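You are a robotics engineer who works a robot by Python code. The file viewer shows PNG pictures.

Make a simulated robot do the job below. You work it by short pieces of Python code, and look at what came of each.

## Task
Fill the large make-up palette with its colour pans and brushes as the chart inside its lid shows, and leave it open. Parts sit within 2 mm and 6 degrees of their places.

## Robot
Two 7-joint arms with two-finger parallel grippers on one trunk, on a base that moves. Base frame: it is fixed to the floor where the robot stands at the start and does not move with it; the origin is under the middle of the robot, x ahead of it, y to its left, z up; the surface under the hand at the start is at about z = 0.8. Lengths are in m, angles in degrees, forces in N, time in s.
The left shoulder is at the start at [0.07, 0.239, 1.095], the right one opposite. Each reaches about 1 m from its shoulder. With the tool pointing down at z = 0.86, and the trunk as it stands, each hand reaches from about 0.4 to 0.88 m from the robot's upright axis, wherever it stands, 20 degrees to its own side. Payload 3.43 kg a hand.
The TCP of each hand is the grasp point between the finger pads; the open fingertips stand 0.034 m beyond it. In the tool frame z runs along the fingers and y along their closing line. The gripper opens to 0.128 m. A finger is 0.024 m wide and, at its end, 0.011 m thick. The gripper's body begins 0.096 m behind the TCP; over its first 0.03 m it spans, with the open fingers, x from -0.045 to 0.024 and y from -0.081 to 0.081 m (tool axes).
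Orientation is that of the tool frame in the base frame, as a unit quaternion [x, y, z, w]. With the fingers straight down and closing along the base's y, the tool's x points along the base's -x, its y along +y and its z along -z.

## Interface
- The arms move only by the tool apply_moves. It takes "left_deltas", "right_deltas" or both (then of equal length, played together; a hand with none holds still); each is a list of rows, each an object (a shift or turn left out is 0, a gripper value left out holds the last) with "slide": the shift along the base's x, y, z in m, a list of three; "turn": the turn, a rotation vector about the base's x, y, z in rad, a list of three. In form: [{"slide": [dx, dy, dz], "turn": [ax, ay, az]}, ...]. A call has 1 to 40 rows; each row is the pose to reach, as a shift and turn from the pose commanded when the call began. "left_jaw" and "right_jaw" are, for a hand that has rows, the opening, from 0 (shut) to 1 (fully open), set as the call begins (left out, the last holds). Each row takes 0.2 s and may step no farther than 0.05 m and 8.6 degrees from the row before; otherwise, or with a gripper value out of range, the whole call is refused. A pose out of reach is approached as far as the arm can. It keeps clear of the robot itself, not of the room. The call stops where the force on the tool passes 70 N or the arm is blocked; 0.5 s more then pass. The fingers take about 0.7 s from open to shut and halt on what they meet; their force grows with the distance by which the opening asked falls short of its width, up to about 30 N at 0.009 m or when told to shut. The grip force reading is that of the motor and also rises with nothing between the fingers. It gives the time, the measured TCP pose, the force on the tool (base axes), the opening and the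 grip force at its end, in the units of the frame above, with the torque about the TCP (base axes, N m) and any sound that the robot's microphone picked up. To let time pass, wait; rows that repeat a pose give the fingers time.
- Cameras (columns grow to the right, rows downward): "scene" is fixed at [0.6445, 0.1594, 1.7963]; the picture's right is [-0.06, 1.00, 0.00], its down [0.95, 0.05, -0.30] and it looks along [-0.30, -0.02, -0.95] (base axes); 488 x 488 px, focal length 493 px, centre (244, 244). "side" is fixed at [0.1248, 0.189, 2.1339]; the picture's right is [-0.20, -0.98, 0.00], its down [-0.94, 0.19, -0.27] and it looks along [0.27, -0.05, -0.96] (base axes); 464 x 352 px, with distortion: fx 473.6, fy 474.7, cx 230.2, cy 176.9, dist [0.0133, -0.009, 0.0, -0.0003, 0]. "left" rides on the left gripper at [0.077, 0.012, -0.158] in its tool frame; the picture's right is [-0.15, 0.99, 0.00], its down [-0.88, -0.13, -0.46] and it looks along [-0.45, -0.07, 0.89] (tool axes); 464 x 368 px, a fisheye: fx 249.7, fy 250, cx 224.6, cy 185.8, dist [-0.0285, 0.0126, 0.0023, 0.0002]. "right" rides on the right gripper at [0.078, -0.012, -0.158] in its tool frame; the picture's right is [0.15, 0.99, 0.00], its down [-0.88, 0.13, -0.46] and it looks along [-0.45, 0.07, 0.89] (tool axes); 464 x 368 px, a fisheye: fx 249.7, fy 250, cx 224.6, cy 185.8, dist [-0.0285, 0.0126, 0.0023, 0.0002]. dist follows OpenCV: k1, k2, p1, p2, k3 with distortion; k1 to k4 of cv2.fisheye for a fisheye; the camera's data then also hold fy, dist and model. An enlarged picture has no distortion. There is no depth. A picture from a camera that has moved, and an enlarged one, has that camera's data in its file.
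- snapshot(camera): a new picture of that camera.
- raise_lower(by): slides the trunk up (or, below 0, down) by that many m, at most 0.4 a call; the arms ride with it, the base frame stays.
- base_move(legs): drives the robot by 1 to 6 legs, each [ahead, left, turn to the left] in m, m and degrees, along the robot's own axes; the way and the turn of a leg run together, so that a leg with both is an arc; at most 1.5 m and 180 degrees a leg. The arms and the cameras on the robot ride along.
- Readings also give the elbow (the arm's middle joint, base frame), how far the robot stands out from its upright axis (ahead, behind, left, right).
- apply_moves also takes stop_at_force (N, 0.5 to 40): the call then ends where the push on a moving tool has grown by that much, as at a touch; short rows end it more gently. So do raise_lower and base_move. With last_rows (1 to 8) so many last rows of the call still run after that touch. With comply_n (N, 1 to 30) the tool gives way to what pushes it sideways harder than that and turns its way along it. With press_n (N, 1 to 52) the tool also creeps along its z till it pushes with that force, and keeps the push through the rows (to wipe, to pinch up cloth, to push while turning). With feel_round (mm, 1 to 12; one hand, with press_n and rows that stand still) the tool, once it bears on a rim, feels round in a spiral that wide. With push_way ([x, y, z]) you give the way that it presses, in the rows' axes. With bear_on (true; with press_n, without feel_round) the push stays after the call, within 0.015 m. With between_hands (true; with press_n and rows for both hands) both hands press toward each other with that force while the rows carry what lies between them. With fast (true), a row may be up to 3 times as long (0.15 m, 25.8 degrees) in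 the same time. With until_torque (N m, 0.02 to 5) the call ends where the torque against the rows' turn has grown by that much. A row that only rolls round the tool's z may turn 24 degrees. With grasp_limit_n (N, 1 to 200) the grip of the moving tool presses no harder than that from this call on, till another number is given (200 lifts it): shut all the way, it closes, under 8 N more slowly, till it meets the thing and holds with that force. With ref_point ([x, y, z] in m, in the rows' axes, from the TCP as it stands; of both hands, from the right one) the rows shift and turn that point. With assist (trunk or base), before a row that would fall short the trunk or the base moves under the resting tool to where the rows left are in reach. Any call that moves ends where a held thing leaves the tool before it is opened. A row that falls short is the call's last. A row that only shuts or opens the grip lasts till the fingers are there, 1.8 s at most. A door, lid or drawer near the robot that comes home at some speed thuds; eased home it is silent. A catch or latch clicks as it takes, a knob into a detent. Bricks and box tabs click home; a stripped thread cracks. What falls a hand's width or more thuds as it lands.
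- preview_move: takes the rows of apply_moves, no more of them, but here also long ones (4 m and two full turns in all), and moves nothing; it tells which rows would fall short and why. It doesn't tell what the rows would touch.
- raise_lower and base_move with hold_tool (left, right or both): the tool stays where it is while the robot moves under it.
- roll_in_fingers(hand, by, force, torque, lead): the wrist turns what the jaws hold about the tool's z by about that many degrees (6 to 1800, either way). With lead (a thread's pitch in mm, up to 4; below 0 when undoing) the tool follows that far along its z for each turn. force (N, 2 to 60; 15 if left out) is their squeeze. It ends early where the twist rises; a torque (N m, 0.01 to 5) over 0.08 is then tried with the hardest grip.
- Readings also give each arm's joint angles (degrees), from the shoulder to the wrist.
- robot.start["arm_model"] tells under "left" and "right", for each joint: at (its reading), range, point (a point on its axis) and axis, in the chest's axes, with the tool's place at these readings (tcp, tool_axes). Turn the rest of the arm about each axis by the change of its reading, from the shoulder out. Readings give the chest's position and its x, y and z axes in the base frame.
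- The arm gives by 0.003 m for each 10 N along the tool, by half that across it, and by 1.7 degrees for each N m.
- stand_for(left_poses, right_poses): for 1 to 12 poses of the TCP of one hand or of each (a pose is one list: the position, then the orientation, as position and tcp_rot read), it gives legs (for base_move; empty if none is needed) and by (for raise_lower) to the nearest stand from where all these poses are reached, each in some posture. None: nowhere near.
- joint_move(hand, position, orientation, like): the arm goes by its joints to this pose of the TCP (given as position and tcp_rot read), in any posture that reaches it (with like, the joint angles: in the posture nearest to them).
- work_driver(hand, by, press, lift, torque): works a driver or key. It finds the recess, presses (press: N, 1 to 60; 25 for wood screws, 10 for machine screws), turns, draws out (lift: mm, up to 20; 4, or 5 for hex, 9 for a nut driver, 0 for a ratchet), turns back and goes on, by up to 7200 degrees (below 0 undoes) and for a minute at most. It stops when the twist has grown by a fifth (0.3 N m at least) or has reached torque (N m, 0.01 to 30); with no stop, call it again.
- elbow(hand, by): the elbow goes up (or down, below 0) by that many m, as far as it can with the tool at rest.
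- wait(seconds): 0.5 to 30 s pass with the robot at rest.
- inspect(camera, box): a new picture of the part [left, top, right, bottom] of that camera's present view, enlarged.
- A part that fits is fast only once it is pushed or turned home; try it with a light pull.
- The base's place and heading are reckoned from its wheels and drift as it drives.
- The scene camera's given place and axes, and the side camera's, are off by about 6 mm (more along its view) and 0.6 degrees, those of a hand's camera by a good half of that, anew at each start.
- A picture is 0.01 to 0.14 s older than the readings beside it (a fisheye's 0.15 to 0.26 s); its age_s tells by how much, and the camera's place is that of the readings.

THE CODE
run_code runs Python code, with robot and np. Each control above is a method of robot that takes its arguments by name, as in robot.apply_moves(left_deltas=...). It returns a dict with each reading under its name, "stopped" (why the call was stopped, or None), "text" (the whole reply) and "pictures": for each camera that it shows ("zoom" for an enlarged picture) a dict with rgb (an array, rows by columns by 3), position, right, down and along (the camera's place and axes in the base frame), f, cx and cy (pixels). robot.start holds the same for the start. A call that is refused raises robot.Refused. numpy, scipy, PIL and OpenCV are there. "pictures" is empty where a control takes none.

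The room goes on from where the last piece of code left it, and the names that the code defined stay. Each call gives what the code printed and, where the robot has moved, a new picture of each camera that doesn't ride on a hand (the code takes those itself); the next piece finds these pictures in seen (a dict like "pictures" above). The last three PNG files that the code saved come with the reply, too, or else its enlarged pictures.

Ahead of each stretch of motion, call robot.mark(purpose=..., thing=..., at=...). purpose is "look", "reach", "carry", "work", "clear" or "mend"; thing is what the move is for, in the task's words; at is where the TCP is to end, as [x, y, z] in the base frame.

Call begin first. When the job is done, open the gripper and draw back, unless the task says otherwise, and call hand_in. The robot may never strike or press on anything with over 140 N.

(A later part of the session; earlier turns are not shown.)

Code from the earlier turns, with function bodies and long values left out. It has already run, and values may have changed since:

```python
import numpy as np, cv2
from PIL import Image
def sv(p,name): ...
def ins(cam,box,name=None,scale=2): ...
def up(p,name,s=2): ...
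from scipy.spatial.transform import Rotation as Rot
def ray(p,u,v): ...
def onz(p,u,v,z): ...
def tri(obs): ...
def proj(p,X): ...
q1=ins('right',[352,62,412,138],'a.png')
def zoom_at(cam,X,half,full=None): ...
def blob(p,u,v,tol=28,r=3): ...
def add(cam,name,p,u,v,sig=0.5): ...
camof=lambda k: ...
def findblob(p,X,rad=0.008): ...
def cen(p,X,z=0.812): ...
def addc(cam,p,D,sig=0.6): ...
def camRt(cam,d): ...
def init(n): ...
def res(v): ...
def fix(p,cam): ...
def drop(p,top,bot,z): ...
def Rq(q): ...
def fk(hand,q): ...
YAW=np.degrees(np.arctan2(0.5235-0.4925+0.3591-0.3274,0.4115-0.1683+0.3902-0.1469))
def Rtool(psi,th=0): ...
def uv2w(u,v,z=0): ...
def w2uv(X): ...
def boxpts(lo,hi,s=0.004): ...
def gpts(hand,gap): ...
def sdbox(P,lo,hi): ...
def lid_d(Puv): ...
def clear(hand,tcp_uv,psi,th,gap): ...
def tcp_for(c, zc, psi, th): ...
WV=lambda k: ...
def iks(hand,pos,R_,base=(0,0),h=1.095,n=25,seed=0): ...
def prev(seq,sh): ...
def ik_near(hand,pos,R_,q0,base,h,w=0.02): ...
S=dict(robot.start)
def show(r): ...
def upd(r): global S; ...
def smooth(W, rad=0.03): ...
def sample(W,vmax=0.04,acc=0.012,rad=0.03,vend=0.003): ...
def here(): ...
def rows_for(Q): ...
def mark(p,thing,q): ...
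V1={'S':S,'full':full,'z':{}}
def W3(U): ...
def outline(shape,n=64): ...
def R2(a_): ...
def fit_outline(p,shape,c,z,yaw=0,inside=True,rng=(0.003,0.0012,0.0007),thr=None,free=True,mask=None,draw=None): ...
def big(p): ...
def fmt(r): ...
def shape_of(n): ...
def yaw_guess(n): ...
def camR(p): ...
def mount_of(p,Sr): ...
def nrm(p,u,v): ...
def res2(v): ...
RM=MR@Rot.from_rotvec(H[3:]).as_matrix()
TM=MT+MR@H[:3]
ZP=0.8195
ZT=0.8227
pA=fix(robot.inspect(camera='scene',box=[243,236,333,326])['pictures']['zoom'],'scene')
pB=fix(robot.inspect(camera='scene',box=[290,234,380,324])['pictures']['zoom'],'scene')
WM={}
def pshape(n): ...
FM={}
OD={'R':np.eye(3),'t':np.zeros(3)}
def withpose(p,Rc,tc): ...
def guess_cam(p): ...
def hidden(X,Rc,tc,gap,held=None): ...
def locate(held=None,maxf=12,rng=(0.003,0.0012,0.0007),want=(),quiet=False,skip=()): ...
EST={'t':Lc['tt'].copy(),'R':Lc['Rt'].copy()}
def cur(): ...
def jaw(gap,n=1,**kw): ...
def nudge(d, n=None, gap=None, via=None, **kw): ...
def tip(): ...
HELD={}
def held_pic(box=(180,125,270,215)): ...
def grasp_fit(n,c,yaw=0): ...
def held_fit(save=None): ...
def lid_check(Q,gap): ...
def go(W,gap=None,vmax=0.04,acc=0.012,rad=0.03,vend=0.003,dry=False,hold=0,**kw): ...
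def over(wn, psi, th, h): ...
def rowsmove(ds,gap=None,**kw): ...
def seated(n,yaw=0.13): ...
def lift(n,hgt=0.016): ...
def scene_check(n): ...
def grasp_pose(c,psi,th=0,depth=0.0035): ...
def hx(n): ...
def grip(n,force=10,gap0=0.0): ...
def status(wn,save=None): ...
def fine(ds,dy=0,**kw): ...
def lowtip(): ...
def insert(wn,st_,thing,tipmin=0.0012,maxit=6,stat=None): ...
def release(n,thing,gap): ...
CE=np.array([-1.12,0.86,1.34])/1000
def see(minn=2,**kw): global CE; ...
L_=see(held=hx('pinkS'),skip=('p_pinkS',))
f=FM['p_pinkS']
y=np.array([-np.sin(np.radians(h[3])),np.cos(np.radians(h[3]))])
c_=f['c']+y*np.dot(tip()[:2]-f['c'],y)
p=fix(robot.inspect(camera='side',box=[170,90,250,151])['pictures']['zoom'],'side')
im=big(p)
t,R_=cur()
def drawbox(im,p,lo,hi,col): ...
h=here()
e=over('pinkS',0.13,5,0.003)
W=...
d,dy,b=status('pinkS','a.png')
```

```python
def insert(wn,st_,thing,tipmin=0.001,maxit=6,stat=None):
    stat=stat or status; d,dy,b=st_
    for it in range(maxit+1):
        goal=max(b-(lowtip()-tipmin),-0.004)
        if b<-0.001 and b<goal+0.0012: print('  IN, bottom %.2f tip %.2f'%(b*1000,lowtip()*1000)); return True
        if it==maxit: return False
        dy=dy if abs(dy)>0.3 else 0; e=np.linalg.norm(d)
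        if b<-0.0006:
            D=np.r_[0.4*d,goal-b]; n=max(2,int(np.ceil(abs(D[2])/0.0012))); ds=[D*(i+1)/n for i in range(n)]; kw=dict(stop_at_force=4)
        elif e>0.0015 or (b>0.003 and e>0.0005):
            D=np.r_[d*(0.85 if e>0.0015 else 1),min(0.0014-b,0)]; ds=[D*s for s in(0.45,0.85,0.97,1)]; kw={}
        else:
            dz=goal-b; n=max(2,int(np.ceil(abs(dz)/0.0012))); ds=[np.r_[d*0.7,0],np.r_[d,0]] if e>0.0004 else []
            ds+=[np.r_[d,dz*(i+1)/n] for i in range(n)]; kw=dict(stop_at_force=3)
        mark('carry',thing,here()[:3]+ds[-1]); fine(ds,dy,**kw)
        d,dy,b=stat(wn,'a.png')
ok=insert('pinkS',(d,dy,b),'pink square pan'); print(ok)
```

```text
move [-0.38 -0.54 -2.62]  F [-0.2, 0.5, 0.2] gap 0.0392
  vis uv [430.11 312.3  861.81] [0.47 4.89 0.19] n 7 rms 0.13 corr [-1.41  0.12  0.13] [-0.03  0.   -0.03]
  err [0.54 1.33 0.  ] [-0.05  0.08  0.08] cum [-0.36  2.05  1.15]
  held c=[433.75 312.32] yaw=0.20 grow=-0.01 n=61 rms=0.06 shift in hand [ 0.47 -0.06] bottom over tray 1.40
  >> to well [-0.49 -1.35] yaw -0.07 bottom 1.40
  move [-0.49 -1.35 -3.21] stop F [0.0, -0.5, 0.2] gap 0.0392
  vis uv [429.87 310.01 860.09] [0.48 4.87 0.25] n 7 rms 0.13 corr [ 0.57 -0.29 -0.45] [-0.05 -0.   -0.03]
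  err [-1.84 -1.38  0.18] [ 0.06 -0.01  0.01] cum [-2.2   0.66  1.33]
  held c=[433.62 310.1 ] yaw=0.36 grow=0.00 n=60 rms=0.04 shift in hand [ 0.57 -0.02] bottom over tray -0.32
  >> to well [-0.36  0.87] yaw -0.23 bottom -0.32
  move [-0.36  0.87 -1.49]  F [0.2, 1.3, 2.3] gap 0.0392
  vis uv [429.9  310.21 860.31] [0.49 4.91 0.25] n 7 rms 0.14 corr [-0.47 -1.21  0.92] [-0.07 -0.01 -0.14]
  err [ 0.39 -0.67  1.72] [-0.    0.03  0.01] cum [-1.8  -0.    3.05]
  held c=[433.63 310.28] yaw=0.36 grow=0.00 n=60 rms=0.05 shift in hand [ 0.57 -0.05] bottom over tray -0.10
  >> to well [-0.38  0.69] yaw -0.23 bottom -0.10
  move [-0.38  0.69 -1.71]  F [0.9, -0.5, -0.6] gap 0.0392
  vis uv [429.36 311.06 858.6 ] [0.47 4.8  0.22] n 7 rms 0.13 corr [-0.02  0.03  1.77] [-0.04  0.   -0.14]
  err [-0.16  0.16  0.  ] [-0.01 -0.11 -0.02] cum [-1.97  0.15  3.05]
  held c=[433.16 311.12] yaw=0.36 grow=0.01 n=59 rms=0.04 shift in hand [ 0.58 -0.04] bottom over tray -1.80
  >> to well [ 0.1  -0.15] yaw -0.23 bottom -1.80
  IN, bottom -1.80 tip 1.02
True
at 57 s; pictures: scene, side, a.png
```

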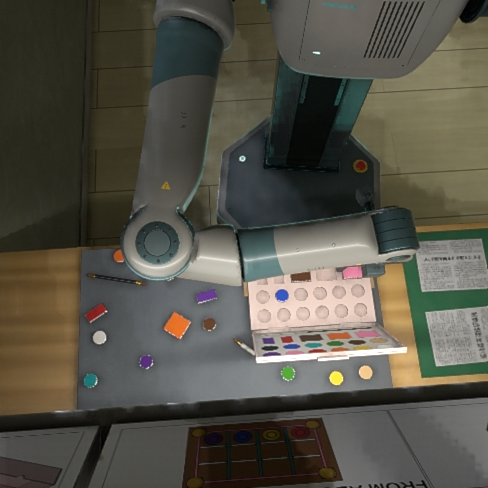

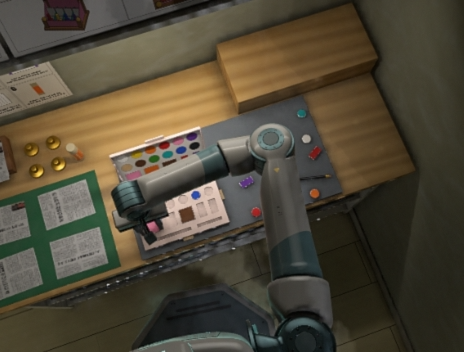

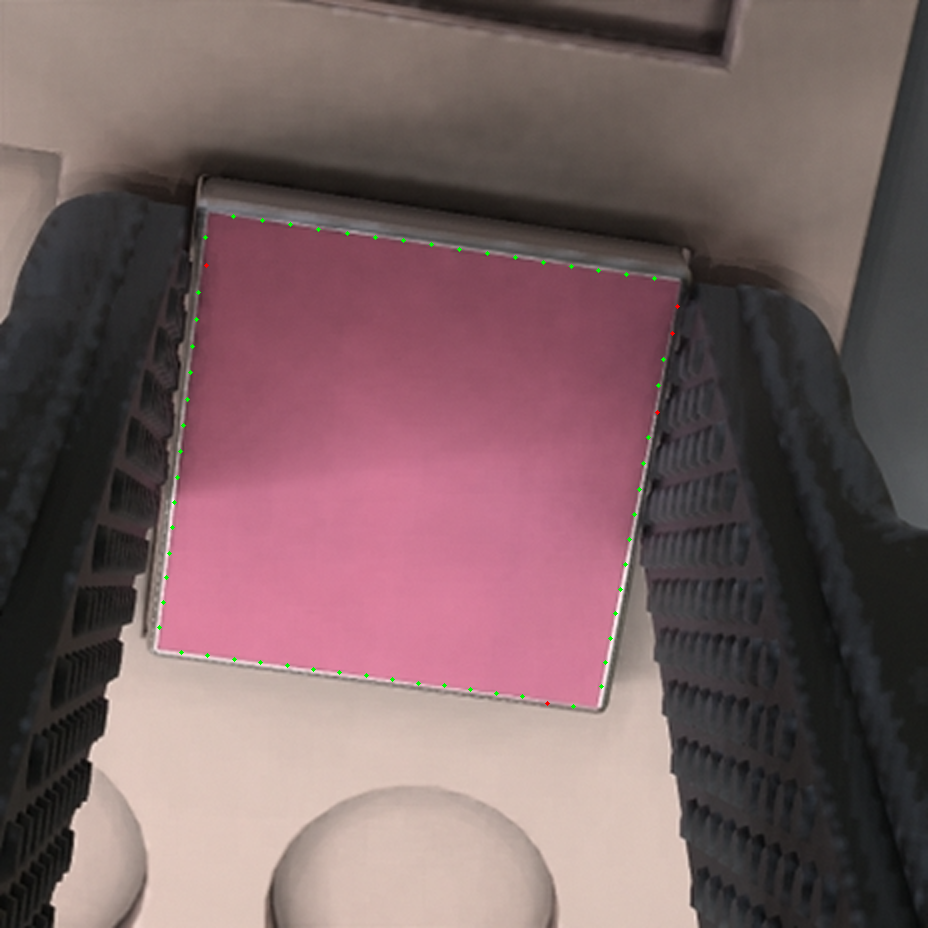

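```python
def fine(ds,dy=0,**kw):
    rows=[{'slide':[float(x) for x in uv2w(*q)],'turn':[0.,0.,float(np.radians(dy)*min(1,(i+1)/2))]} for i,q in enumerate(ds)]
    tb=np.array(S['right_position']); r=robot.apply_moves(right_deltas=rows,**kw); globals()['S']=r
    print('  move',(np.array(ds[-1])*1000).round(2),'stop' if r['stopped'] else '', 'F',r['right_force'],'gap',r['right_finger_gap'])
    D_=uv2w(*ds[-1])
    if r['stopped']: D_[2]=r['right_position'][2]-tb[2]
    EST['t']=EST['t']+D_; EST['R']=Rot.from_euler('z',dy,degrees=True).as_matrix()@EST['R']; return r
def insert(wn,st_,thing,tipmin=0.001,maxit=6,stat=None):
    stat=stat or status; d,dy,b=st_; hist=[]
    for it in range(maxit+1):
        goal=max(b-(lowtip()-tipmin),-0.004)
        if b<-0.001 and b<goal+0.0012: print('  IN, bottom %.2f tip %.2f'%(b*1000,lowtip()*1000)); return True
        if it==maxit: return False
        dy=dy if abs(dy)>0.3 else 0; e=np.linalg.norm(d); hist.append(CE[:2].copy())
        de=d+np.clip(CE[:2]-np.mean(hist,0),-0.001,0.001) if it else d-np.clip(0.3*d,-0.0007,0.0007)
        if b<-0.0006:
            D=np.r_[0.4*d,goal-b]; n=max(2,int(np.ceil(abs(D[2])/0.0012))); ds=[D*(i+1)/n for i in range(n)]; kw=dict(stop_at_force=4)
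        elif b<0.0004:   # on the rim: slide to the well under a light push
            dz=max(goal-b,-0.0017); ds=[np.r_[d*0.6,dz*0.2],np.r_[d*1.1,dz*0.5],np.r_[d*1.2,dz]]; kw=dict(stop_at_force=6)
        elif e>0.0016:
            D=np.r_[de,min(0.0014-b,0)]; ds=[D*s for s in(0.45,0.85,0.97,1)]; kw={}
        else:
            dz=goal-b; n=max(2,int(np.ceil(abs(dz)/0.0012))); ds=[np.r_[de*0.7,-max(b-0.0018,0)*0.5],np.r_[de,-max(b-0.0018,0)]] if e>0.0004 else []
            z0=ds[-1][2] if ds else 0; n=max(2,int(np.ceil(abs(dz-z0)/0.0012)))
            ds+=[np.r_[de,z0+(dz-z0)*(i+1)/n] for i in range(n)]; kw=dict(stop_at_force=3)
        mark('carry',thing,here()[:3]+ds[-1]); fine(ds,dy,**kw)
        d,dy,b=stat(wn,'a.png')
r=release('pinkS','pink square pan',0.0435)
assert r['n']>50 and abs(r['grow'])<0.00012
CE[2]=1.3e-3
lift('pink square pan'); scene_check('orangeS')
f=FM['p_orangeS']; e=grasp_pose(f['c'],f['yaw'],0,0.004); h=here()
W=[[h[0],h[1]-0.01,0.892,0,5],[0.45,0.08,0.897,30,0],[e[0],e[1],0.892,e[3],0],e]
mark('reach','orange square pan',e); go(W,gap=0.054,rad=0.028,vend=0.0008)
L_=see(want=('p_orangeS',)); q=held_pic(); up(q,'b.png'); print(fmt(fit_outline(q,pshape('orangeS'),f['c'],ZP,f['yaw'])),tip()*1000,(lowtip()+ZT-ZP)*1000)
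```

```text
t=57.5 stop: None pos [0.3859 0.3681 0.8577] uv [429.8 315.8 857.7] psi,th,roll [0.59 4.8  0.33] F [0.5, -0.3, -0.5] gap 0.0435 0.2 
   q [76.1, 10.4, -94.8, 112.3, 79.1, -87.9, 94.8] elb [0.4463, 0.0318, 1.1125] chest [-0.0351, 0.3179, 1.216] []
  vis uv [428.18 310.74 857.43] [0.4  4.84 0.18] n 7 rms 0.12 corr [ 0.02  1.04 -1.89] [-0.02 -0.   -0.15]
  err [-1.18 -0.32 -1.17] [-0.04  0.03 -0.07] cum [-3.15 -0.17  1.88]
  seated pinkS c=[433.13 311.11] yaw=0.15 grow=-0.03 n=60 rms=0.04 off [-0.13  0.13]
t=58.7 stop: None pos [0.3853 0.3688 0.8724] uv [429.3 316.5 872.4] psi,th,roll [0.59 4.79 0.45] F [-0.4, -0.3, -0.1] gap 0.0435 0.1 
   q [77.2, 10.4, -93.6, 112.8, 80.6, -88.7, 95.1] elb [0.4483, 0.032, 1.122] chest [-0.035, 0.318, 1.216] []
  scene orangeS (array([0.05, 0.11]), 51)
  rows 15 lid clearance [79.9 96.1]
t=62.4 stop: None pos [0.5259 0.0282 0.8491] uv [525.2 -39.3 849.1] psi,th,roll [54.66 -0.08  0.35] F [1.0, 0.0, -0.1] gap 0.0544 0.0 
   q [80.0, 51.0, -96.6, 107.3, 79.7, -78.1, -4.2] elb [0.3232, -0.2345, 1.1619] chest [-0.0351, 0.3173, 1.2151] []
  vis uv [523.   -45.24 849.3 ] [54.68  0.01  0.24] n 4 rms 0.07 corr [-0.91 -1.71  0.46] [-0.03 -0.05  0.06]
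  err [-0.27 -1.61 -0.2 ] [0.11 0.22 0.09] cum [-3.42 -1.78  1.1 ]
c=[523.24 -43.68] yaw=54.59 grow=-0.06 n=63 rms=0.06 [522.883  -45.1564 815.2955] -4.206433404126186
at 62 s; pictures: scene, side, a.png, b.png
```

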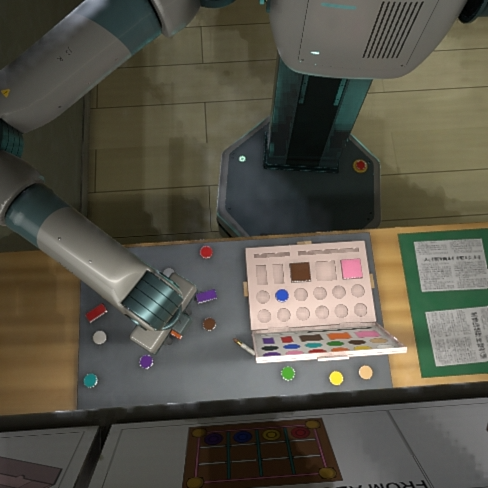

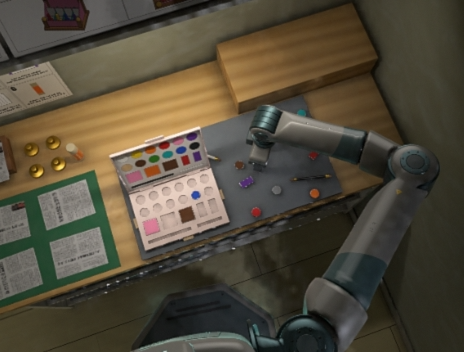

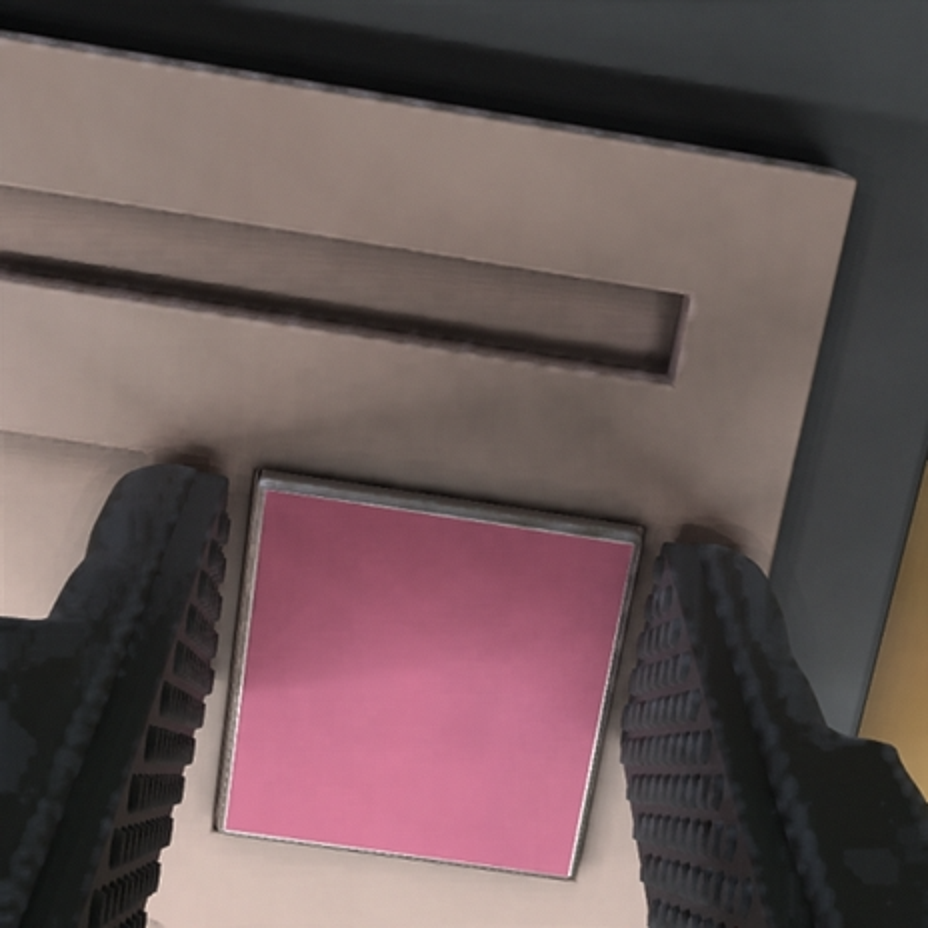

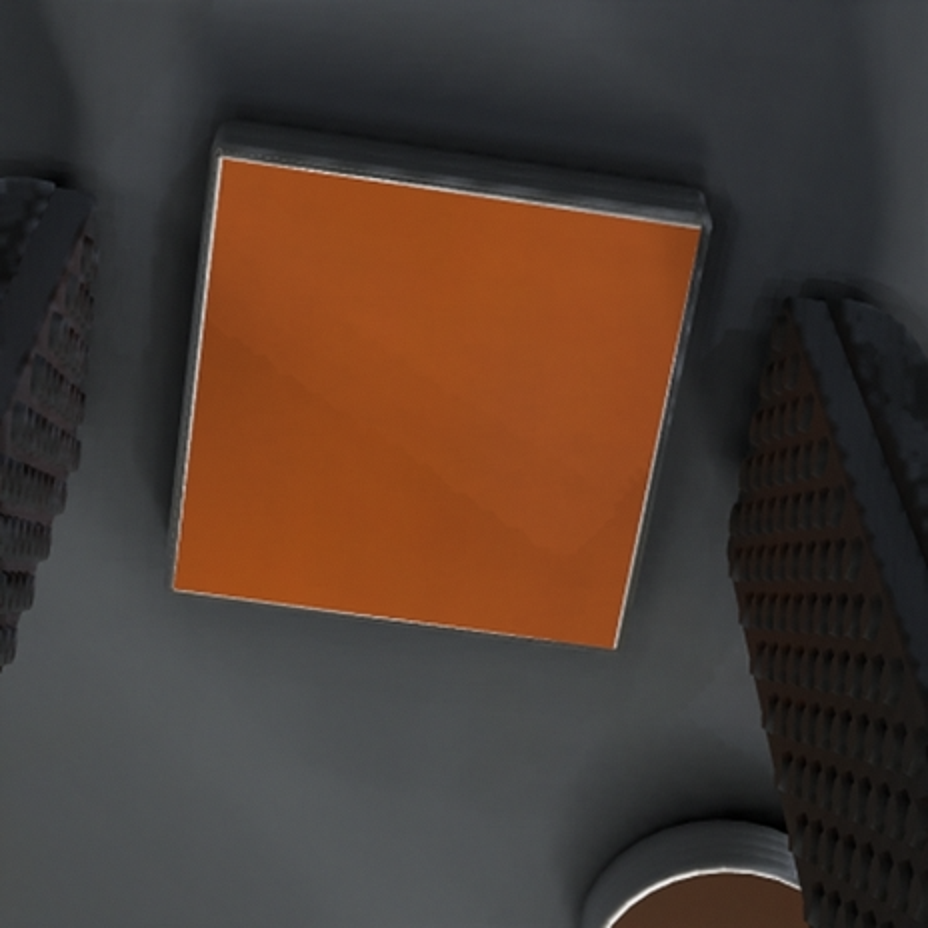

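```python
r=grip('orangeS'); h=here(); e=over('orangeS',90.13-HELD['dyaw'],0,0.002); e[0]-=0.0007; e[1]-=0.0007
W=[[h[0],h[1],0.888,h[3],0],[0.455,0.08,0.893,72,0],[e[0],e[1],0.886,e[3],0],e]
mark('carry','orange square pan',e); go(W,rad=0.025,vend=0.0006,hold=1)
st_=status('orangeS','a.png'); ok=insert('orangeS',st_,'orange square pan'); print(ok)
```

```text
t=64.1 stop: None pos [0.5259 0.0292 0.8488] uv [525.3 -38.3 848.8] psi,th,roll [54.66 -0.26 -0.02] F [0.4, 0.0, 2.3] gap 0.0394 7.1 
   q [80.0, 51.0, -96.5, 107.5, 79.5, -78.1, -4.0] elb [0.3232, -0.2345, 1.1619] chest [-0.0352, 0.3175, 1.2151] []
  vis uv [523.21 -44.28 849.79] [54.67 -0.09  0.02] n 4 rms 0.07 corr [-0.38 -1.17  0.34] [-0.02 -0.04 -0.05]
  err [0.2  0.96 0.49] [-0.01 -0.24 -0.01] cum [-3.22 -0.82  1.59]
  held c=[523.66 -43.76] yaw=54.68 grow=-0.04 n=63 rms=0.06 tool [-0.63 -0.09 30.29] dyaw 0.01
  rows 15 lid clearance [63.6 80. ]
t=67.2 stop: None pos [0.3975 0.3156 0.8636] uv [434.6 262.2 863.6] psi,th,roll [90.2  -0.02  0.32] F [-0.6, 0.0, 0.5] gap 0.0395 8.4 
   q [80.2, 17.0, -98.9, 119.4, 76.0, -84.4, 6.4] elb [0.4435, -0.0154, 1.1366] chest [-0.0332, 0.318, 1.217] []
  vis uv [431.96 259.48 864.67] [90.14  0.09  0.09] n 11 rms 0.14 corr [-0.38  1.08  0.48] [-0.02 -0.06 -0.05]
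  err [-0.63  1.94  1.69] [-0.1   0.08  0.02] cum [-3.85  1.12  3.27]
  held c=[431.95 260.11] yaw=90.16 grow=0.07 n=64 rms=0.05 shift in hand [-0.05  0.05] bottom over tray 3.68
  >> to well [ 1.43 -1.24] yaw -0.03 bottom 3.68
  move [ 1.   -0.87 -2.28]  F [-0.9, 0.8, 1.2] gap 0.0395
  vis uv [434.34 258.25 860.68] [90.06 -0.03  0.02] n 10 rms 0.10 corr [-1.24  0.79 -0.99] [-0.   -0.03 -0.06]
  err [ 1.37 -0.37 -1.71] [ 0.13 -0.06 -0.08] cum [-2.48  0.76  1.56]
  held c=[434.36 258.95] yaw=90.13 grow=0.08 n=64 rms=0.05 shift in hand [-0.05  0.05] bottom over tray -0.31
  >> to well [-0.98 -0.08] yaw 0.00 bottom -0.31
  move [-1.18 -0.09 -1.7 ]  F [0.4, 0.1, -0.3] gap 0.0395
  vis uv [433.34 258.01 858.48] [90.08 -0.01  0.12] n 10 rms 0.09 corr [-0.78 -0.36 -0.33] [ 0.05 -0.01 -0.03]
  err [ 0.18 -0.14 -0.5 ] [-0.04  0.1   0.03] cum [-2.3   0.62  1.06]
  held c=[433.3 258.7] yaw=90.15 grow=0.08 n=62 rms=0.05 shift in hand [-0.06  0.05] bottom over tray -2.50
  >> to well [0.08 0.17] yaw -0.02 bottom -2.50
  IN, bottom -2.50 tip 1.78
True
at 70 s; pictures: scene, side, a.png
```

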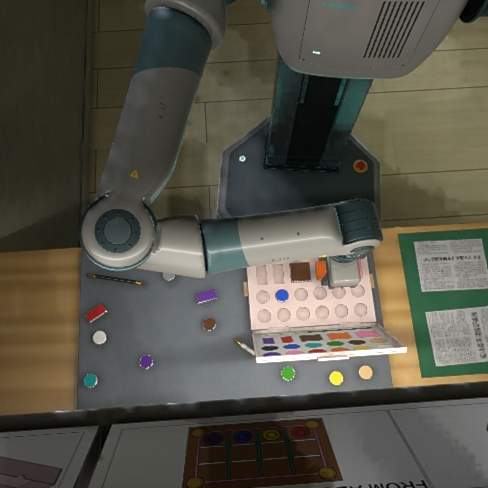

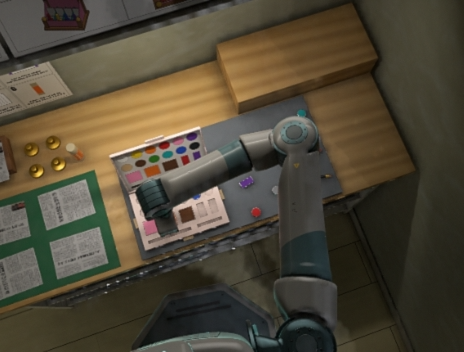

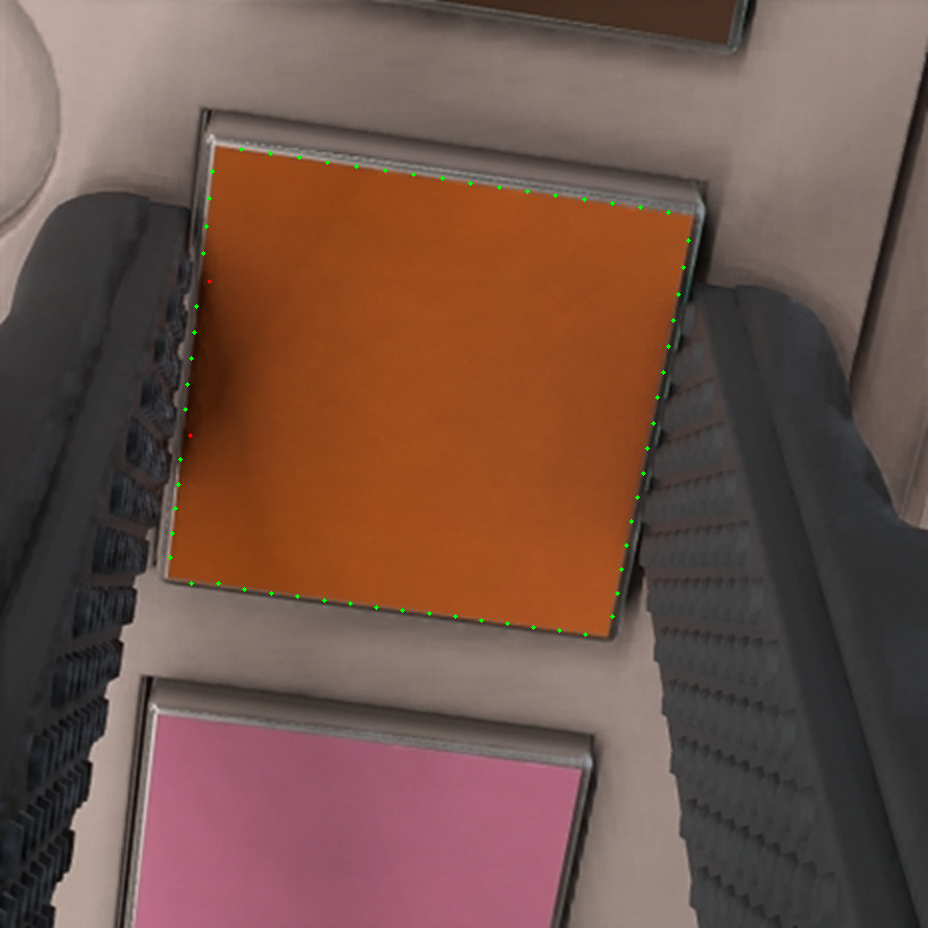

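```python
r=release('orangeS','orange square pan',0.0435)
pb=fix(ins('scene',[78,240,158,320],'b.png'),'scene')
def ortho(p,c,yaw,z,Lx,Ly,res=0.0001):
    xs=np.arange(-Lx/2,Lx/2,res)+res/2; ys=np.arange(-Ly/2,Ly/2,res)+res/2; X,Y=np.meshgrid(xs,ys)
    U=np.c_[X.ravel(),Y.ravel()]@R2(yaw).T+np.array(c[:2]); px=(proj(p,W3(np.c_[U,np.full(len(U),z)]))-0.5).astype(np.float32)
    return cv2.remap(p['rgb'],px[:,0].reshape(X.shape),px[:,1].reshape(X.shape),cv2.INTER_CUBIC)
```

```text
t=70.2 stop: None pos [0.3983 0.3151 0.8587] uv [435.3 261.6 858.7] psi,th,roll [90.2  -0.02  0.32] F [-0.8, -0.2, -0.5] gap 0.0437 0.1 
   q [79.8, 17.3, -99.2, 119.1, 75.5, -84.1, 6.0] elb [0.4412, -0.0214, 1.137] chest [-0.0333, 0.3182, 1.217] []
  vis uv [433.31 257.85 858.37] [90.09  0.04  0.19] n 9 rms 0.10 corr [-0.61 -0.06 -0.5 ] [ 0.03 -0.01 -0.02]
  err [-0.02 -0.16 -0.11] [-0.06  0.06  0.01] cum [-2.32  0.46  0.95]
  seated orangeS c=[433.57 258.88] yaw=0.38 grow=0.08 n=58 rms=0.04 off [0.19 0.01]
at 70 s; pictures: scene, side, a.png, b.png
```

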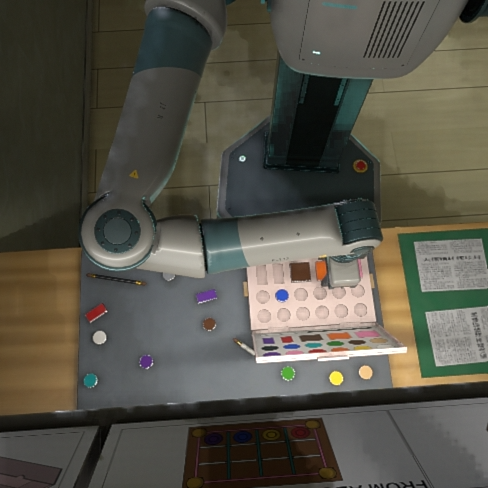

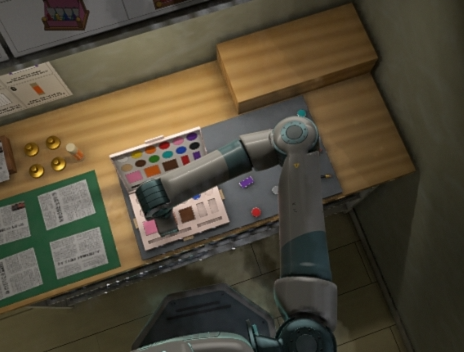

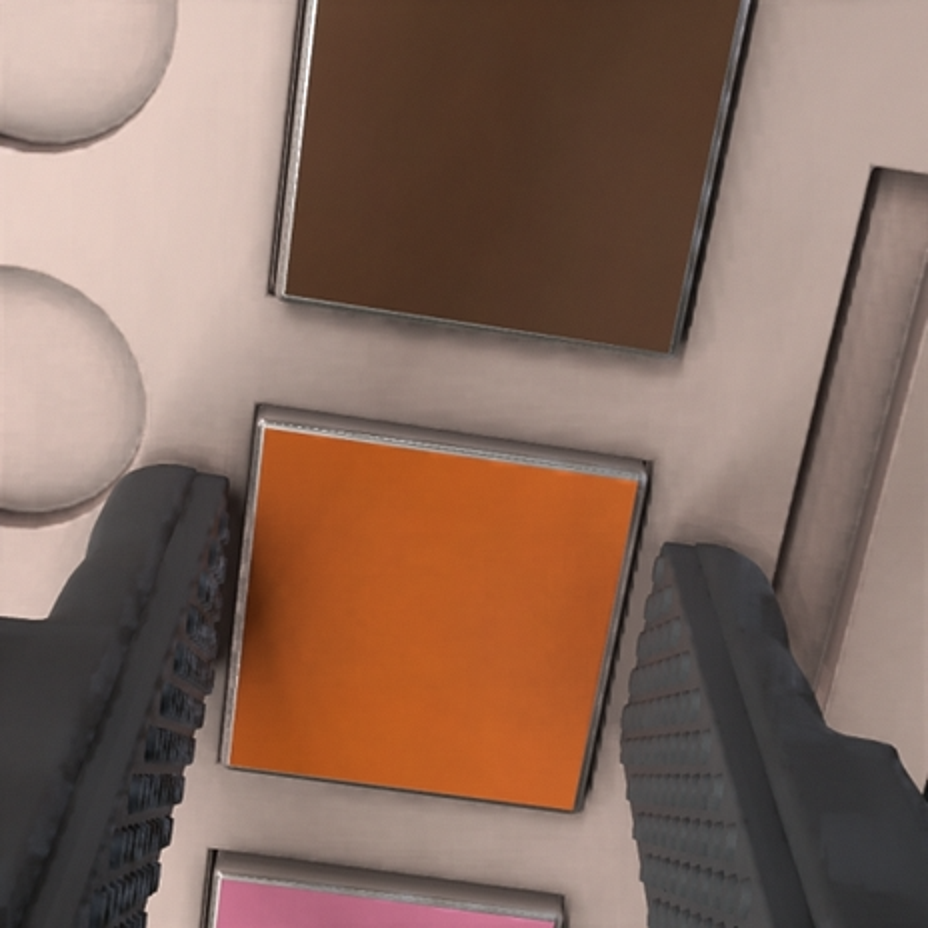

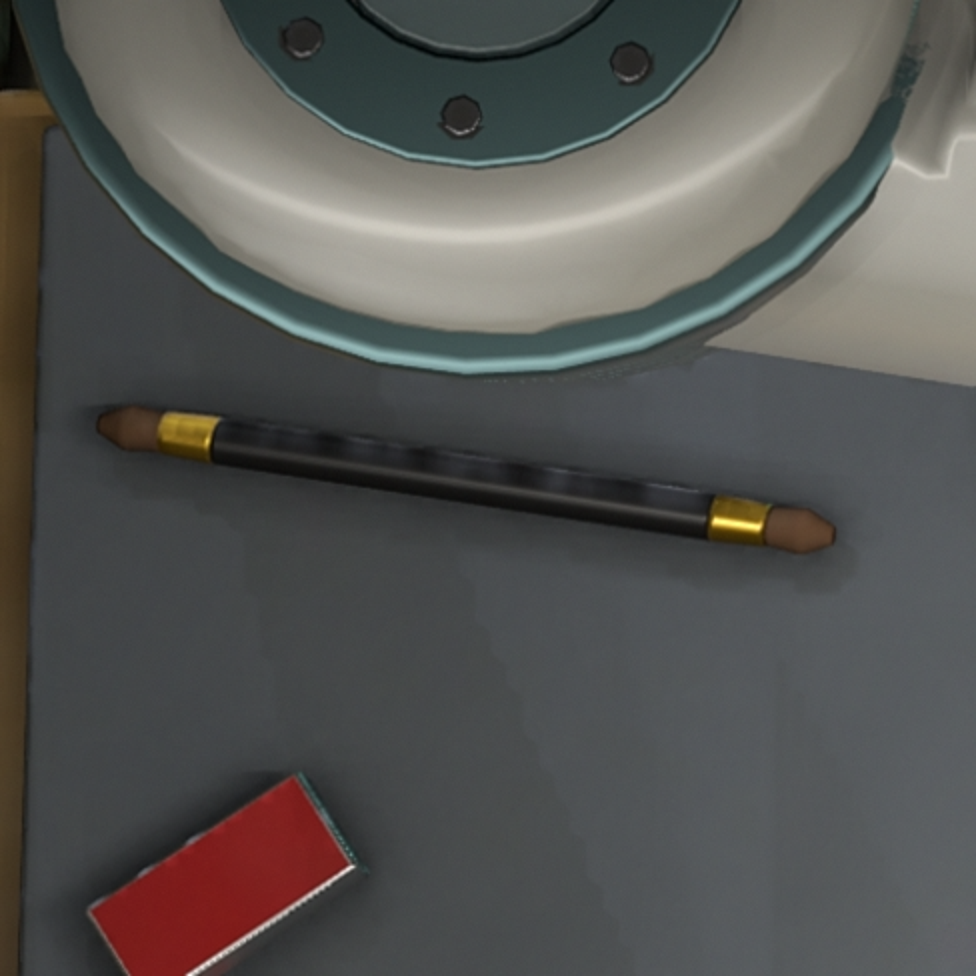

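```python
ZM=ZP-0.008
A=w2uv(onz(pb,97/2,424/2,ZM+0.0036));B=w2uv(onz(pb,836/2,535/2,ZM+0.0036)); cL=(A+B)[:2]/2; yL=np.degrees(np.arctan2(*(B-A)[1::-1])); print(cL,yL,np.linalg.norm(B-A))
o1=ortho(pb,cL,yL,ZM+0.0036,0.14,0.02)
# slots from the hand camera as it stands
pS=withpose(robot.inspect(camera='right',box=[240,30,340,190])['pictures']['zoom'],EST['R']@RM,EST['t']+EST['R']@TM)
o2=ortho(pS,WM['long'],90.13,ZT,0.14,0.02)
o3=ortho(pB,WM['long'],90.13,ZT,0.14,0.02); o4=ortho(pA,WM['short'],90.13,ZT,0.14,0.02)
pW=fix(V1['z']['lid'],'right')
o5=ortho(fix(q1,'right'),(0.5781,0.0924),50.4,ZM+0.0036,0.14,0.02)
im=np.vstack([o1,o2,o3,o4,o5])
for k in range(5):
    for x in range(0,1400,100): cv2.line(im,(x,k*200),(x,k*200+15),(0,255,0),1)
    for y in(60,100,140): cv2.line(im,(0,k*200+y),(25,k*200+y),(0,255,0),1); cv2.line(im,(690,k*200+y),(710,k*200+y),(0,255,0),1)
Image.fromarray(im).save('a.png')
e,q,el=ik_near('right',uv2w(cL[0],cL[1],0.85),Rtool(yL+YAW),np.array(S['right_joint angles']),(-0.04,0.316),1.215); print(q.round(0),el)
print(w2uv(np.array([[0.7268,-0.375,0.8],[0.4328,-0.41,0.8],el])))
```

```text
[ 0.4219 -0.1646] 77.67284681943173 0.12501998619774016
[  81.   71. -100.  116.   79.  -74.  -39.] [ 0.1901 -0.3205  1.1828]
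[[ 0.6729 -0.4648  0.8   ]
 [ 0.3768 -0.462   0.8   ]
 [ 0.1476 -0.3422  1.1828]]
at 70 s; pictures: a.png
```

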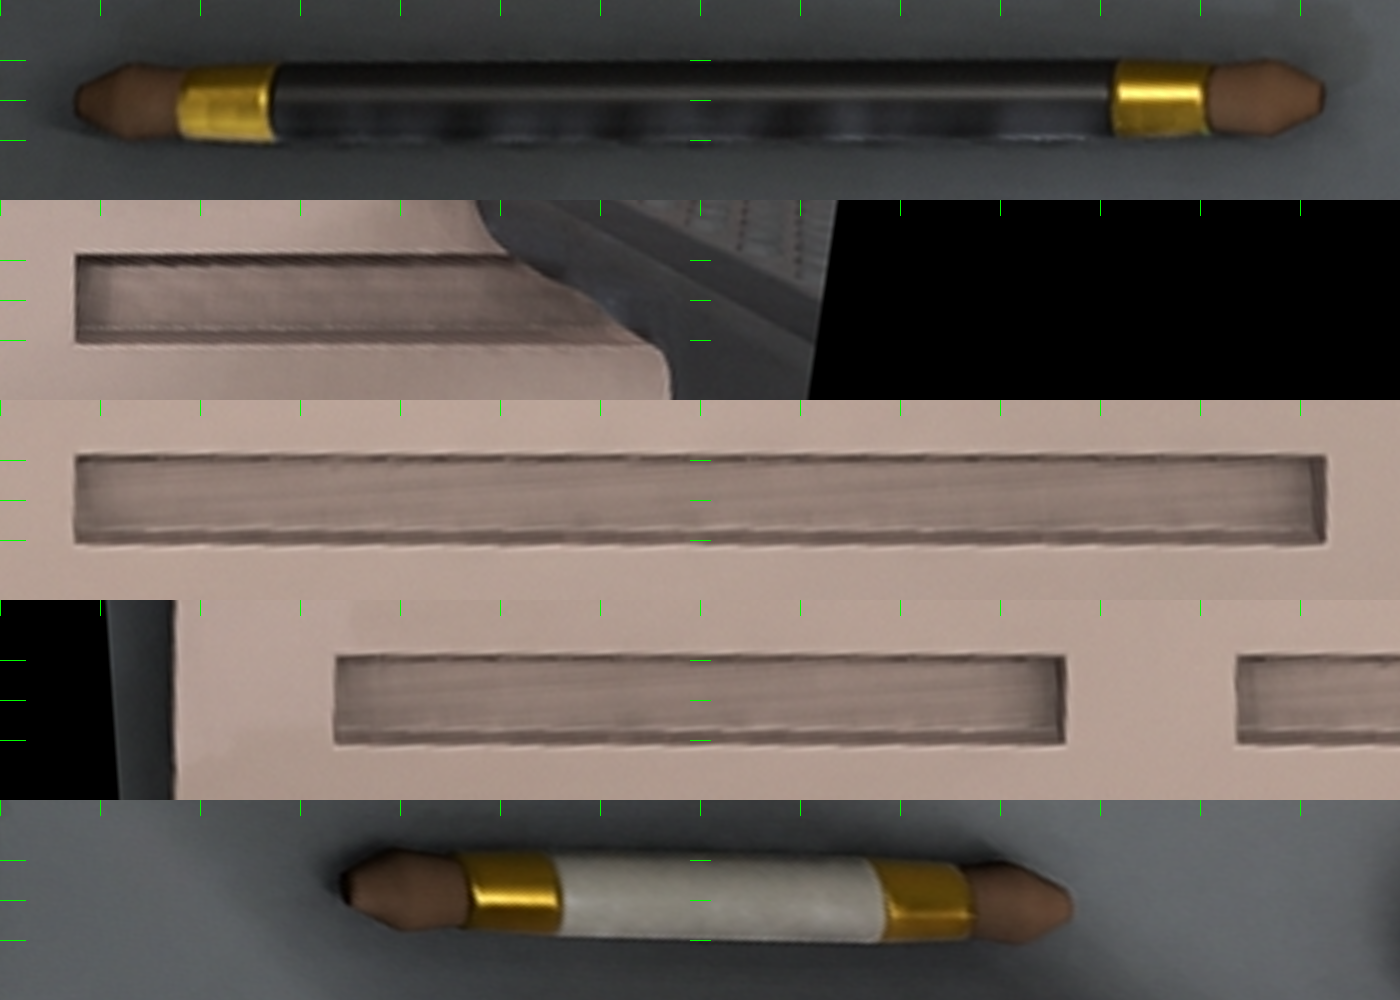

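```python
lift('orange square pan')
ZB=ZM+0.004
e=[cL[0],cL[1]+0.0008,ZB-0.0012+0.034,yL,0]; h=here()
W=[[h[0],h[1]-0.01,0.892,h[3],0],[e[0],e[1],0.892,e[3],0],e]
mark('reach','long black brush',e); go(W,gap=0.022,rad=0.028,vend=0.0008)
L_=see(); print(list(L_['fits']),tip()*1000); up(L_['full'],'b.png')
def brush_pic(box=(140,20,320,200)): return held_pic(box)
q=brush_pic(); im=ortho(q,cL,yL,ZB,0.14,0.03)
for x in range(0,1400,100): cv2.line(im,(x,0),(x,15),(0,255,0),1)
for y in(110,150,190): cv2.line(im,(0,y),(25,y),(0,255,0),1); cv2.line(im,(490,y),(510,y),(0,255,0),1)
Image.fromarray(im).save('a.png')
```

```text
t=71.4 stop: None pos [0.3981 0.3164 0.8743] uv [435.3 262.9 874.3] psi,th,roll [90.2  -0.02  0.32] F [-0.4, -0.1, 0.7] gap 0.0437 0.1 
   q [81.1, 17.3, -98.0, 120.1, 77.2, -85.0, 6.5] elb [0.4424, -0.0192, 1.148] chest [-0.0333, 0.3183, 1.217] []
  rows 16 lid clearance [78.3 99. ]
t=75.6 stop: None pos [ 0.4388 -0.1046  0.8474] uv [ 421.8 -159.8  847.4] psi,th,roll [77.87 -0.17 -0.16] F [-0.2, 0.2, -0.5] gap 0.0222 0.1 
   q [79.1, 71.7, -99.2, 116.9, 77.6, -73.9, -37.8] elb [0.1905, -0.3171, 1.1829] chest [-0.0364, 0.3163, 1.2193] []
  vis uv [ 418.61 -165.64  847.97] [77.71 -0.14 -0.29] n 3 rms 0.02 corr [-0.73 -0.89 -0.03] [-0.    0.    0.09]
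  err [-3.3  -1.83 -0.33] [ 0.12 -0.3   0.04] cum [-5.63 -1.37  0.62]
['p_orange', 'p_redR', 'p_white'] [ 418.7992 -165.5882  813.9738]
at 76 s; pictures: scene, side, b.png, a.png
```

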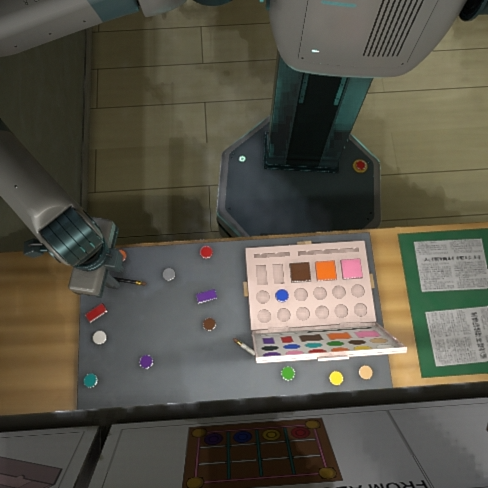

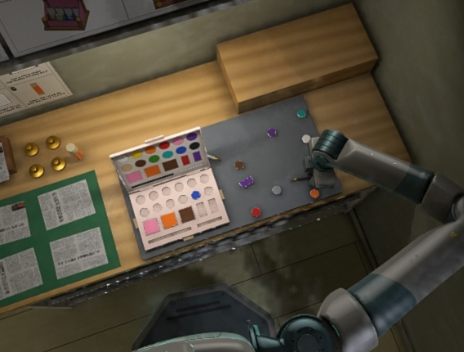

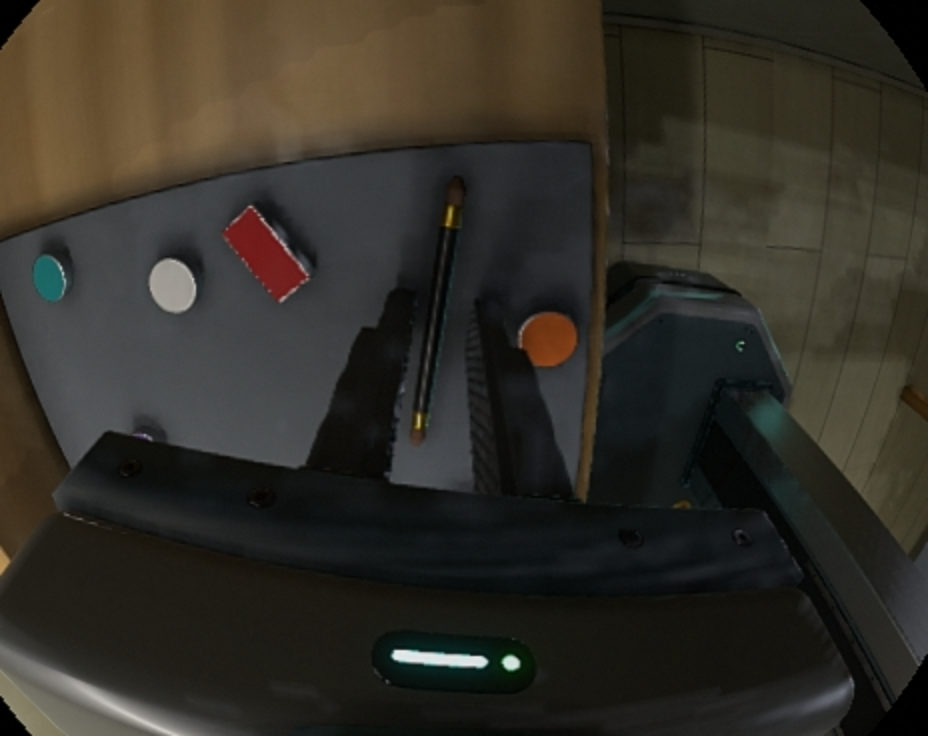

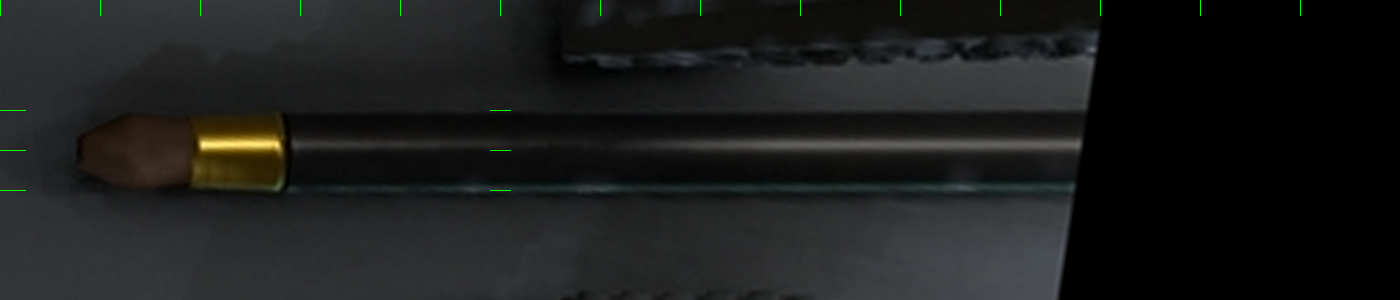

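```python
n_=np.array([-np.sin(np.radians(yL)),np.cos(np.radians(yL))]); dl=n_*np.dot(cL-tip()[:2],n_)*0.8; D_=np.r_[dl,-0.0004]
mark('reach','long black brush',here()[:3]+D_); rowsmove([D_*0.7,D_]); jaw(0.0,grasp_limit_n=10)
L_=see(held=(-0.063,0.063)); print(tip()*1000)
def brush_view(c,yaw,z,L,name='a.png',extra=None):
    q=held_pic((175,60,285,170)); q2_=held_pic((150,130,290,270))
    ims=[ortho(x,c,yaw,z,0.14,0.024) for x in(q,q2_)]
    if extra: ims.append(ortho(q,extra[0],extra[1],extra[2],0.14,0.024))
    for im in ims:
        for x in range(0,1400,100): cv2.line(im,(x,0),(x,15),(0,255,0),1)
        for x in(700-L*5000,700+L*5000): cv2.line(im,(int(x),30),(int(x),70),(255,0,0),1)
        for y in(80,120,160): cv2.line(im,(0,y),(25,y),(0,255,0),1); cv2.line(im,(490,y),(510,y),(0,255,0),1); cv2.line(im,(990,y),(1010,y),(0,255,0),1)
    Image.fromarray(np.vstack(ims)).save(name); return q
cH=cL+n_*np.dot(tip()[:2]-cL,n_); q=brush_view(cH,here()[3],ZB,0.124); up(q,'b.png')
```

```text
t=76.2 stop: None pos [ 0.4424 -0.1042  0.8467] uv [ 425.5 -159.9  846.7] psi,th,roll [77.87 -0.17 -0.16] F [0.3, -0.2, -0.2] gap 0.0222 0.0 
   q [79.0, 71.4, -99.1, 116.3, 77.7, -73.8, -38.0] elb [0.1963, -0.3175, 1.1825] chest [-0.0363, 0.3163, 1.2193] []
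t=77.5 stop: None pos [ 0.443  -0.1048  0.8476] uv [ 426.  -160.6  847.6] psi,th,roll [77.71 -0.16  0.01] F [0.3, 0.9, -1.5] gap 0.0073 11.1 
   q [79.0, 71.3, -99.0, 116.2, 78.0, -74.1, -38.2] elb [0.1963, -0.3175, 1.1825] chest [-0.0363, 0.3163, 1.2193] []
  vis uv [ 421.84 -164.66  847.93] [77.76 -0.22 -0.03] n 3 rms 0.02 corr [-0.5  -1.77 -0.23] [-0.    0.01 -0.04]
  err [1.01 1.46 0.36] [0.1  0.25 0.05] cum [-4.62  0.09  0.98]
[ 421.8817 -164.5324  813.9331]
at 78 s; pictures: scene, side, a.png, b.png
```

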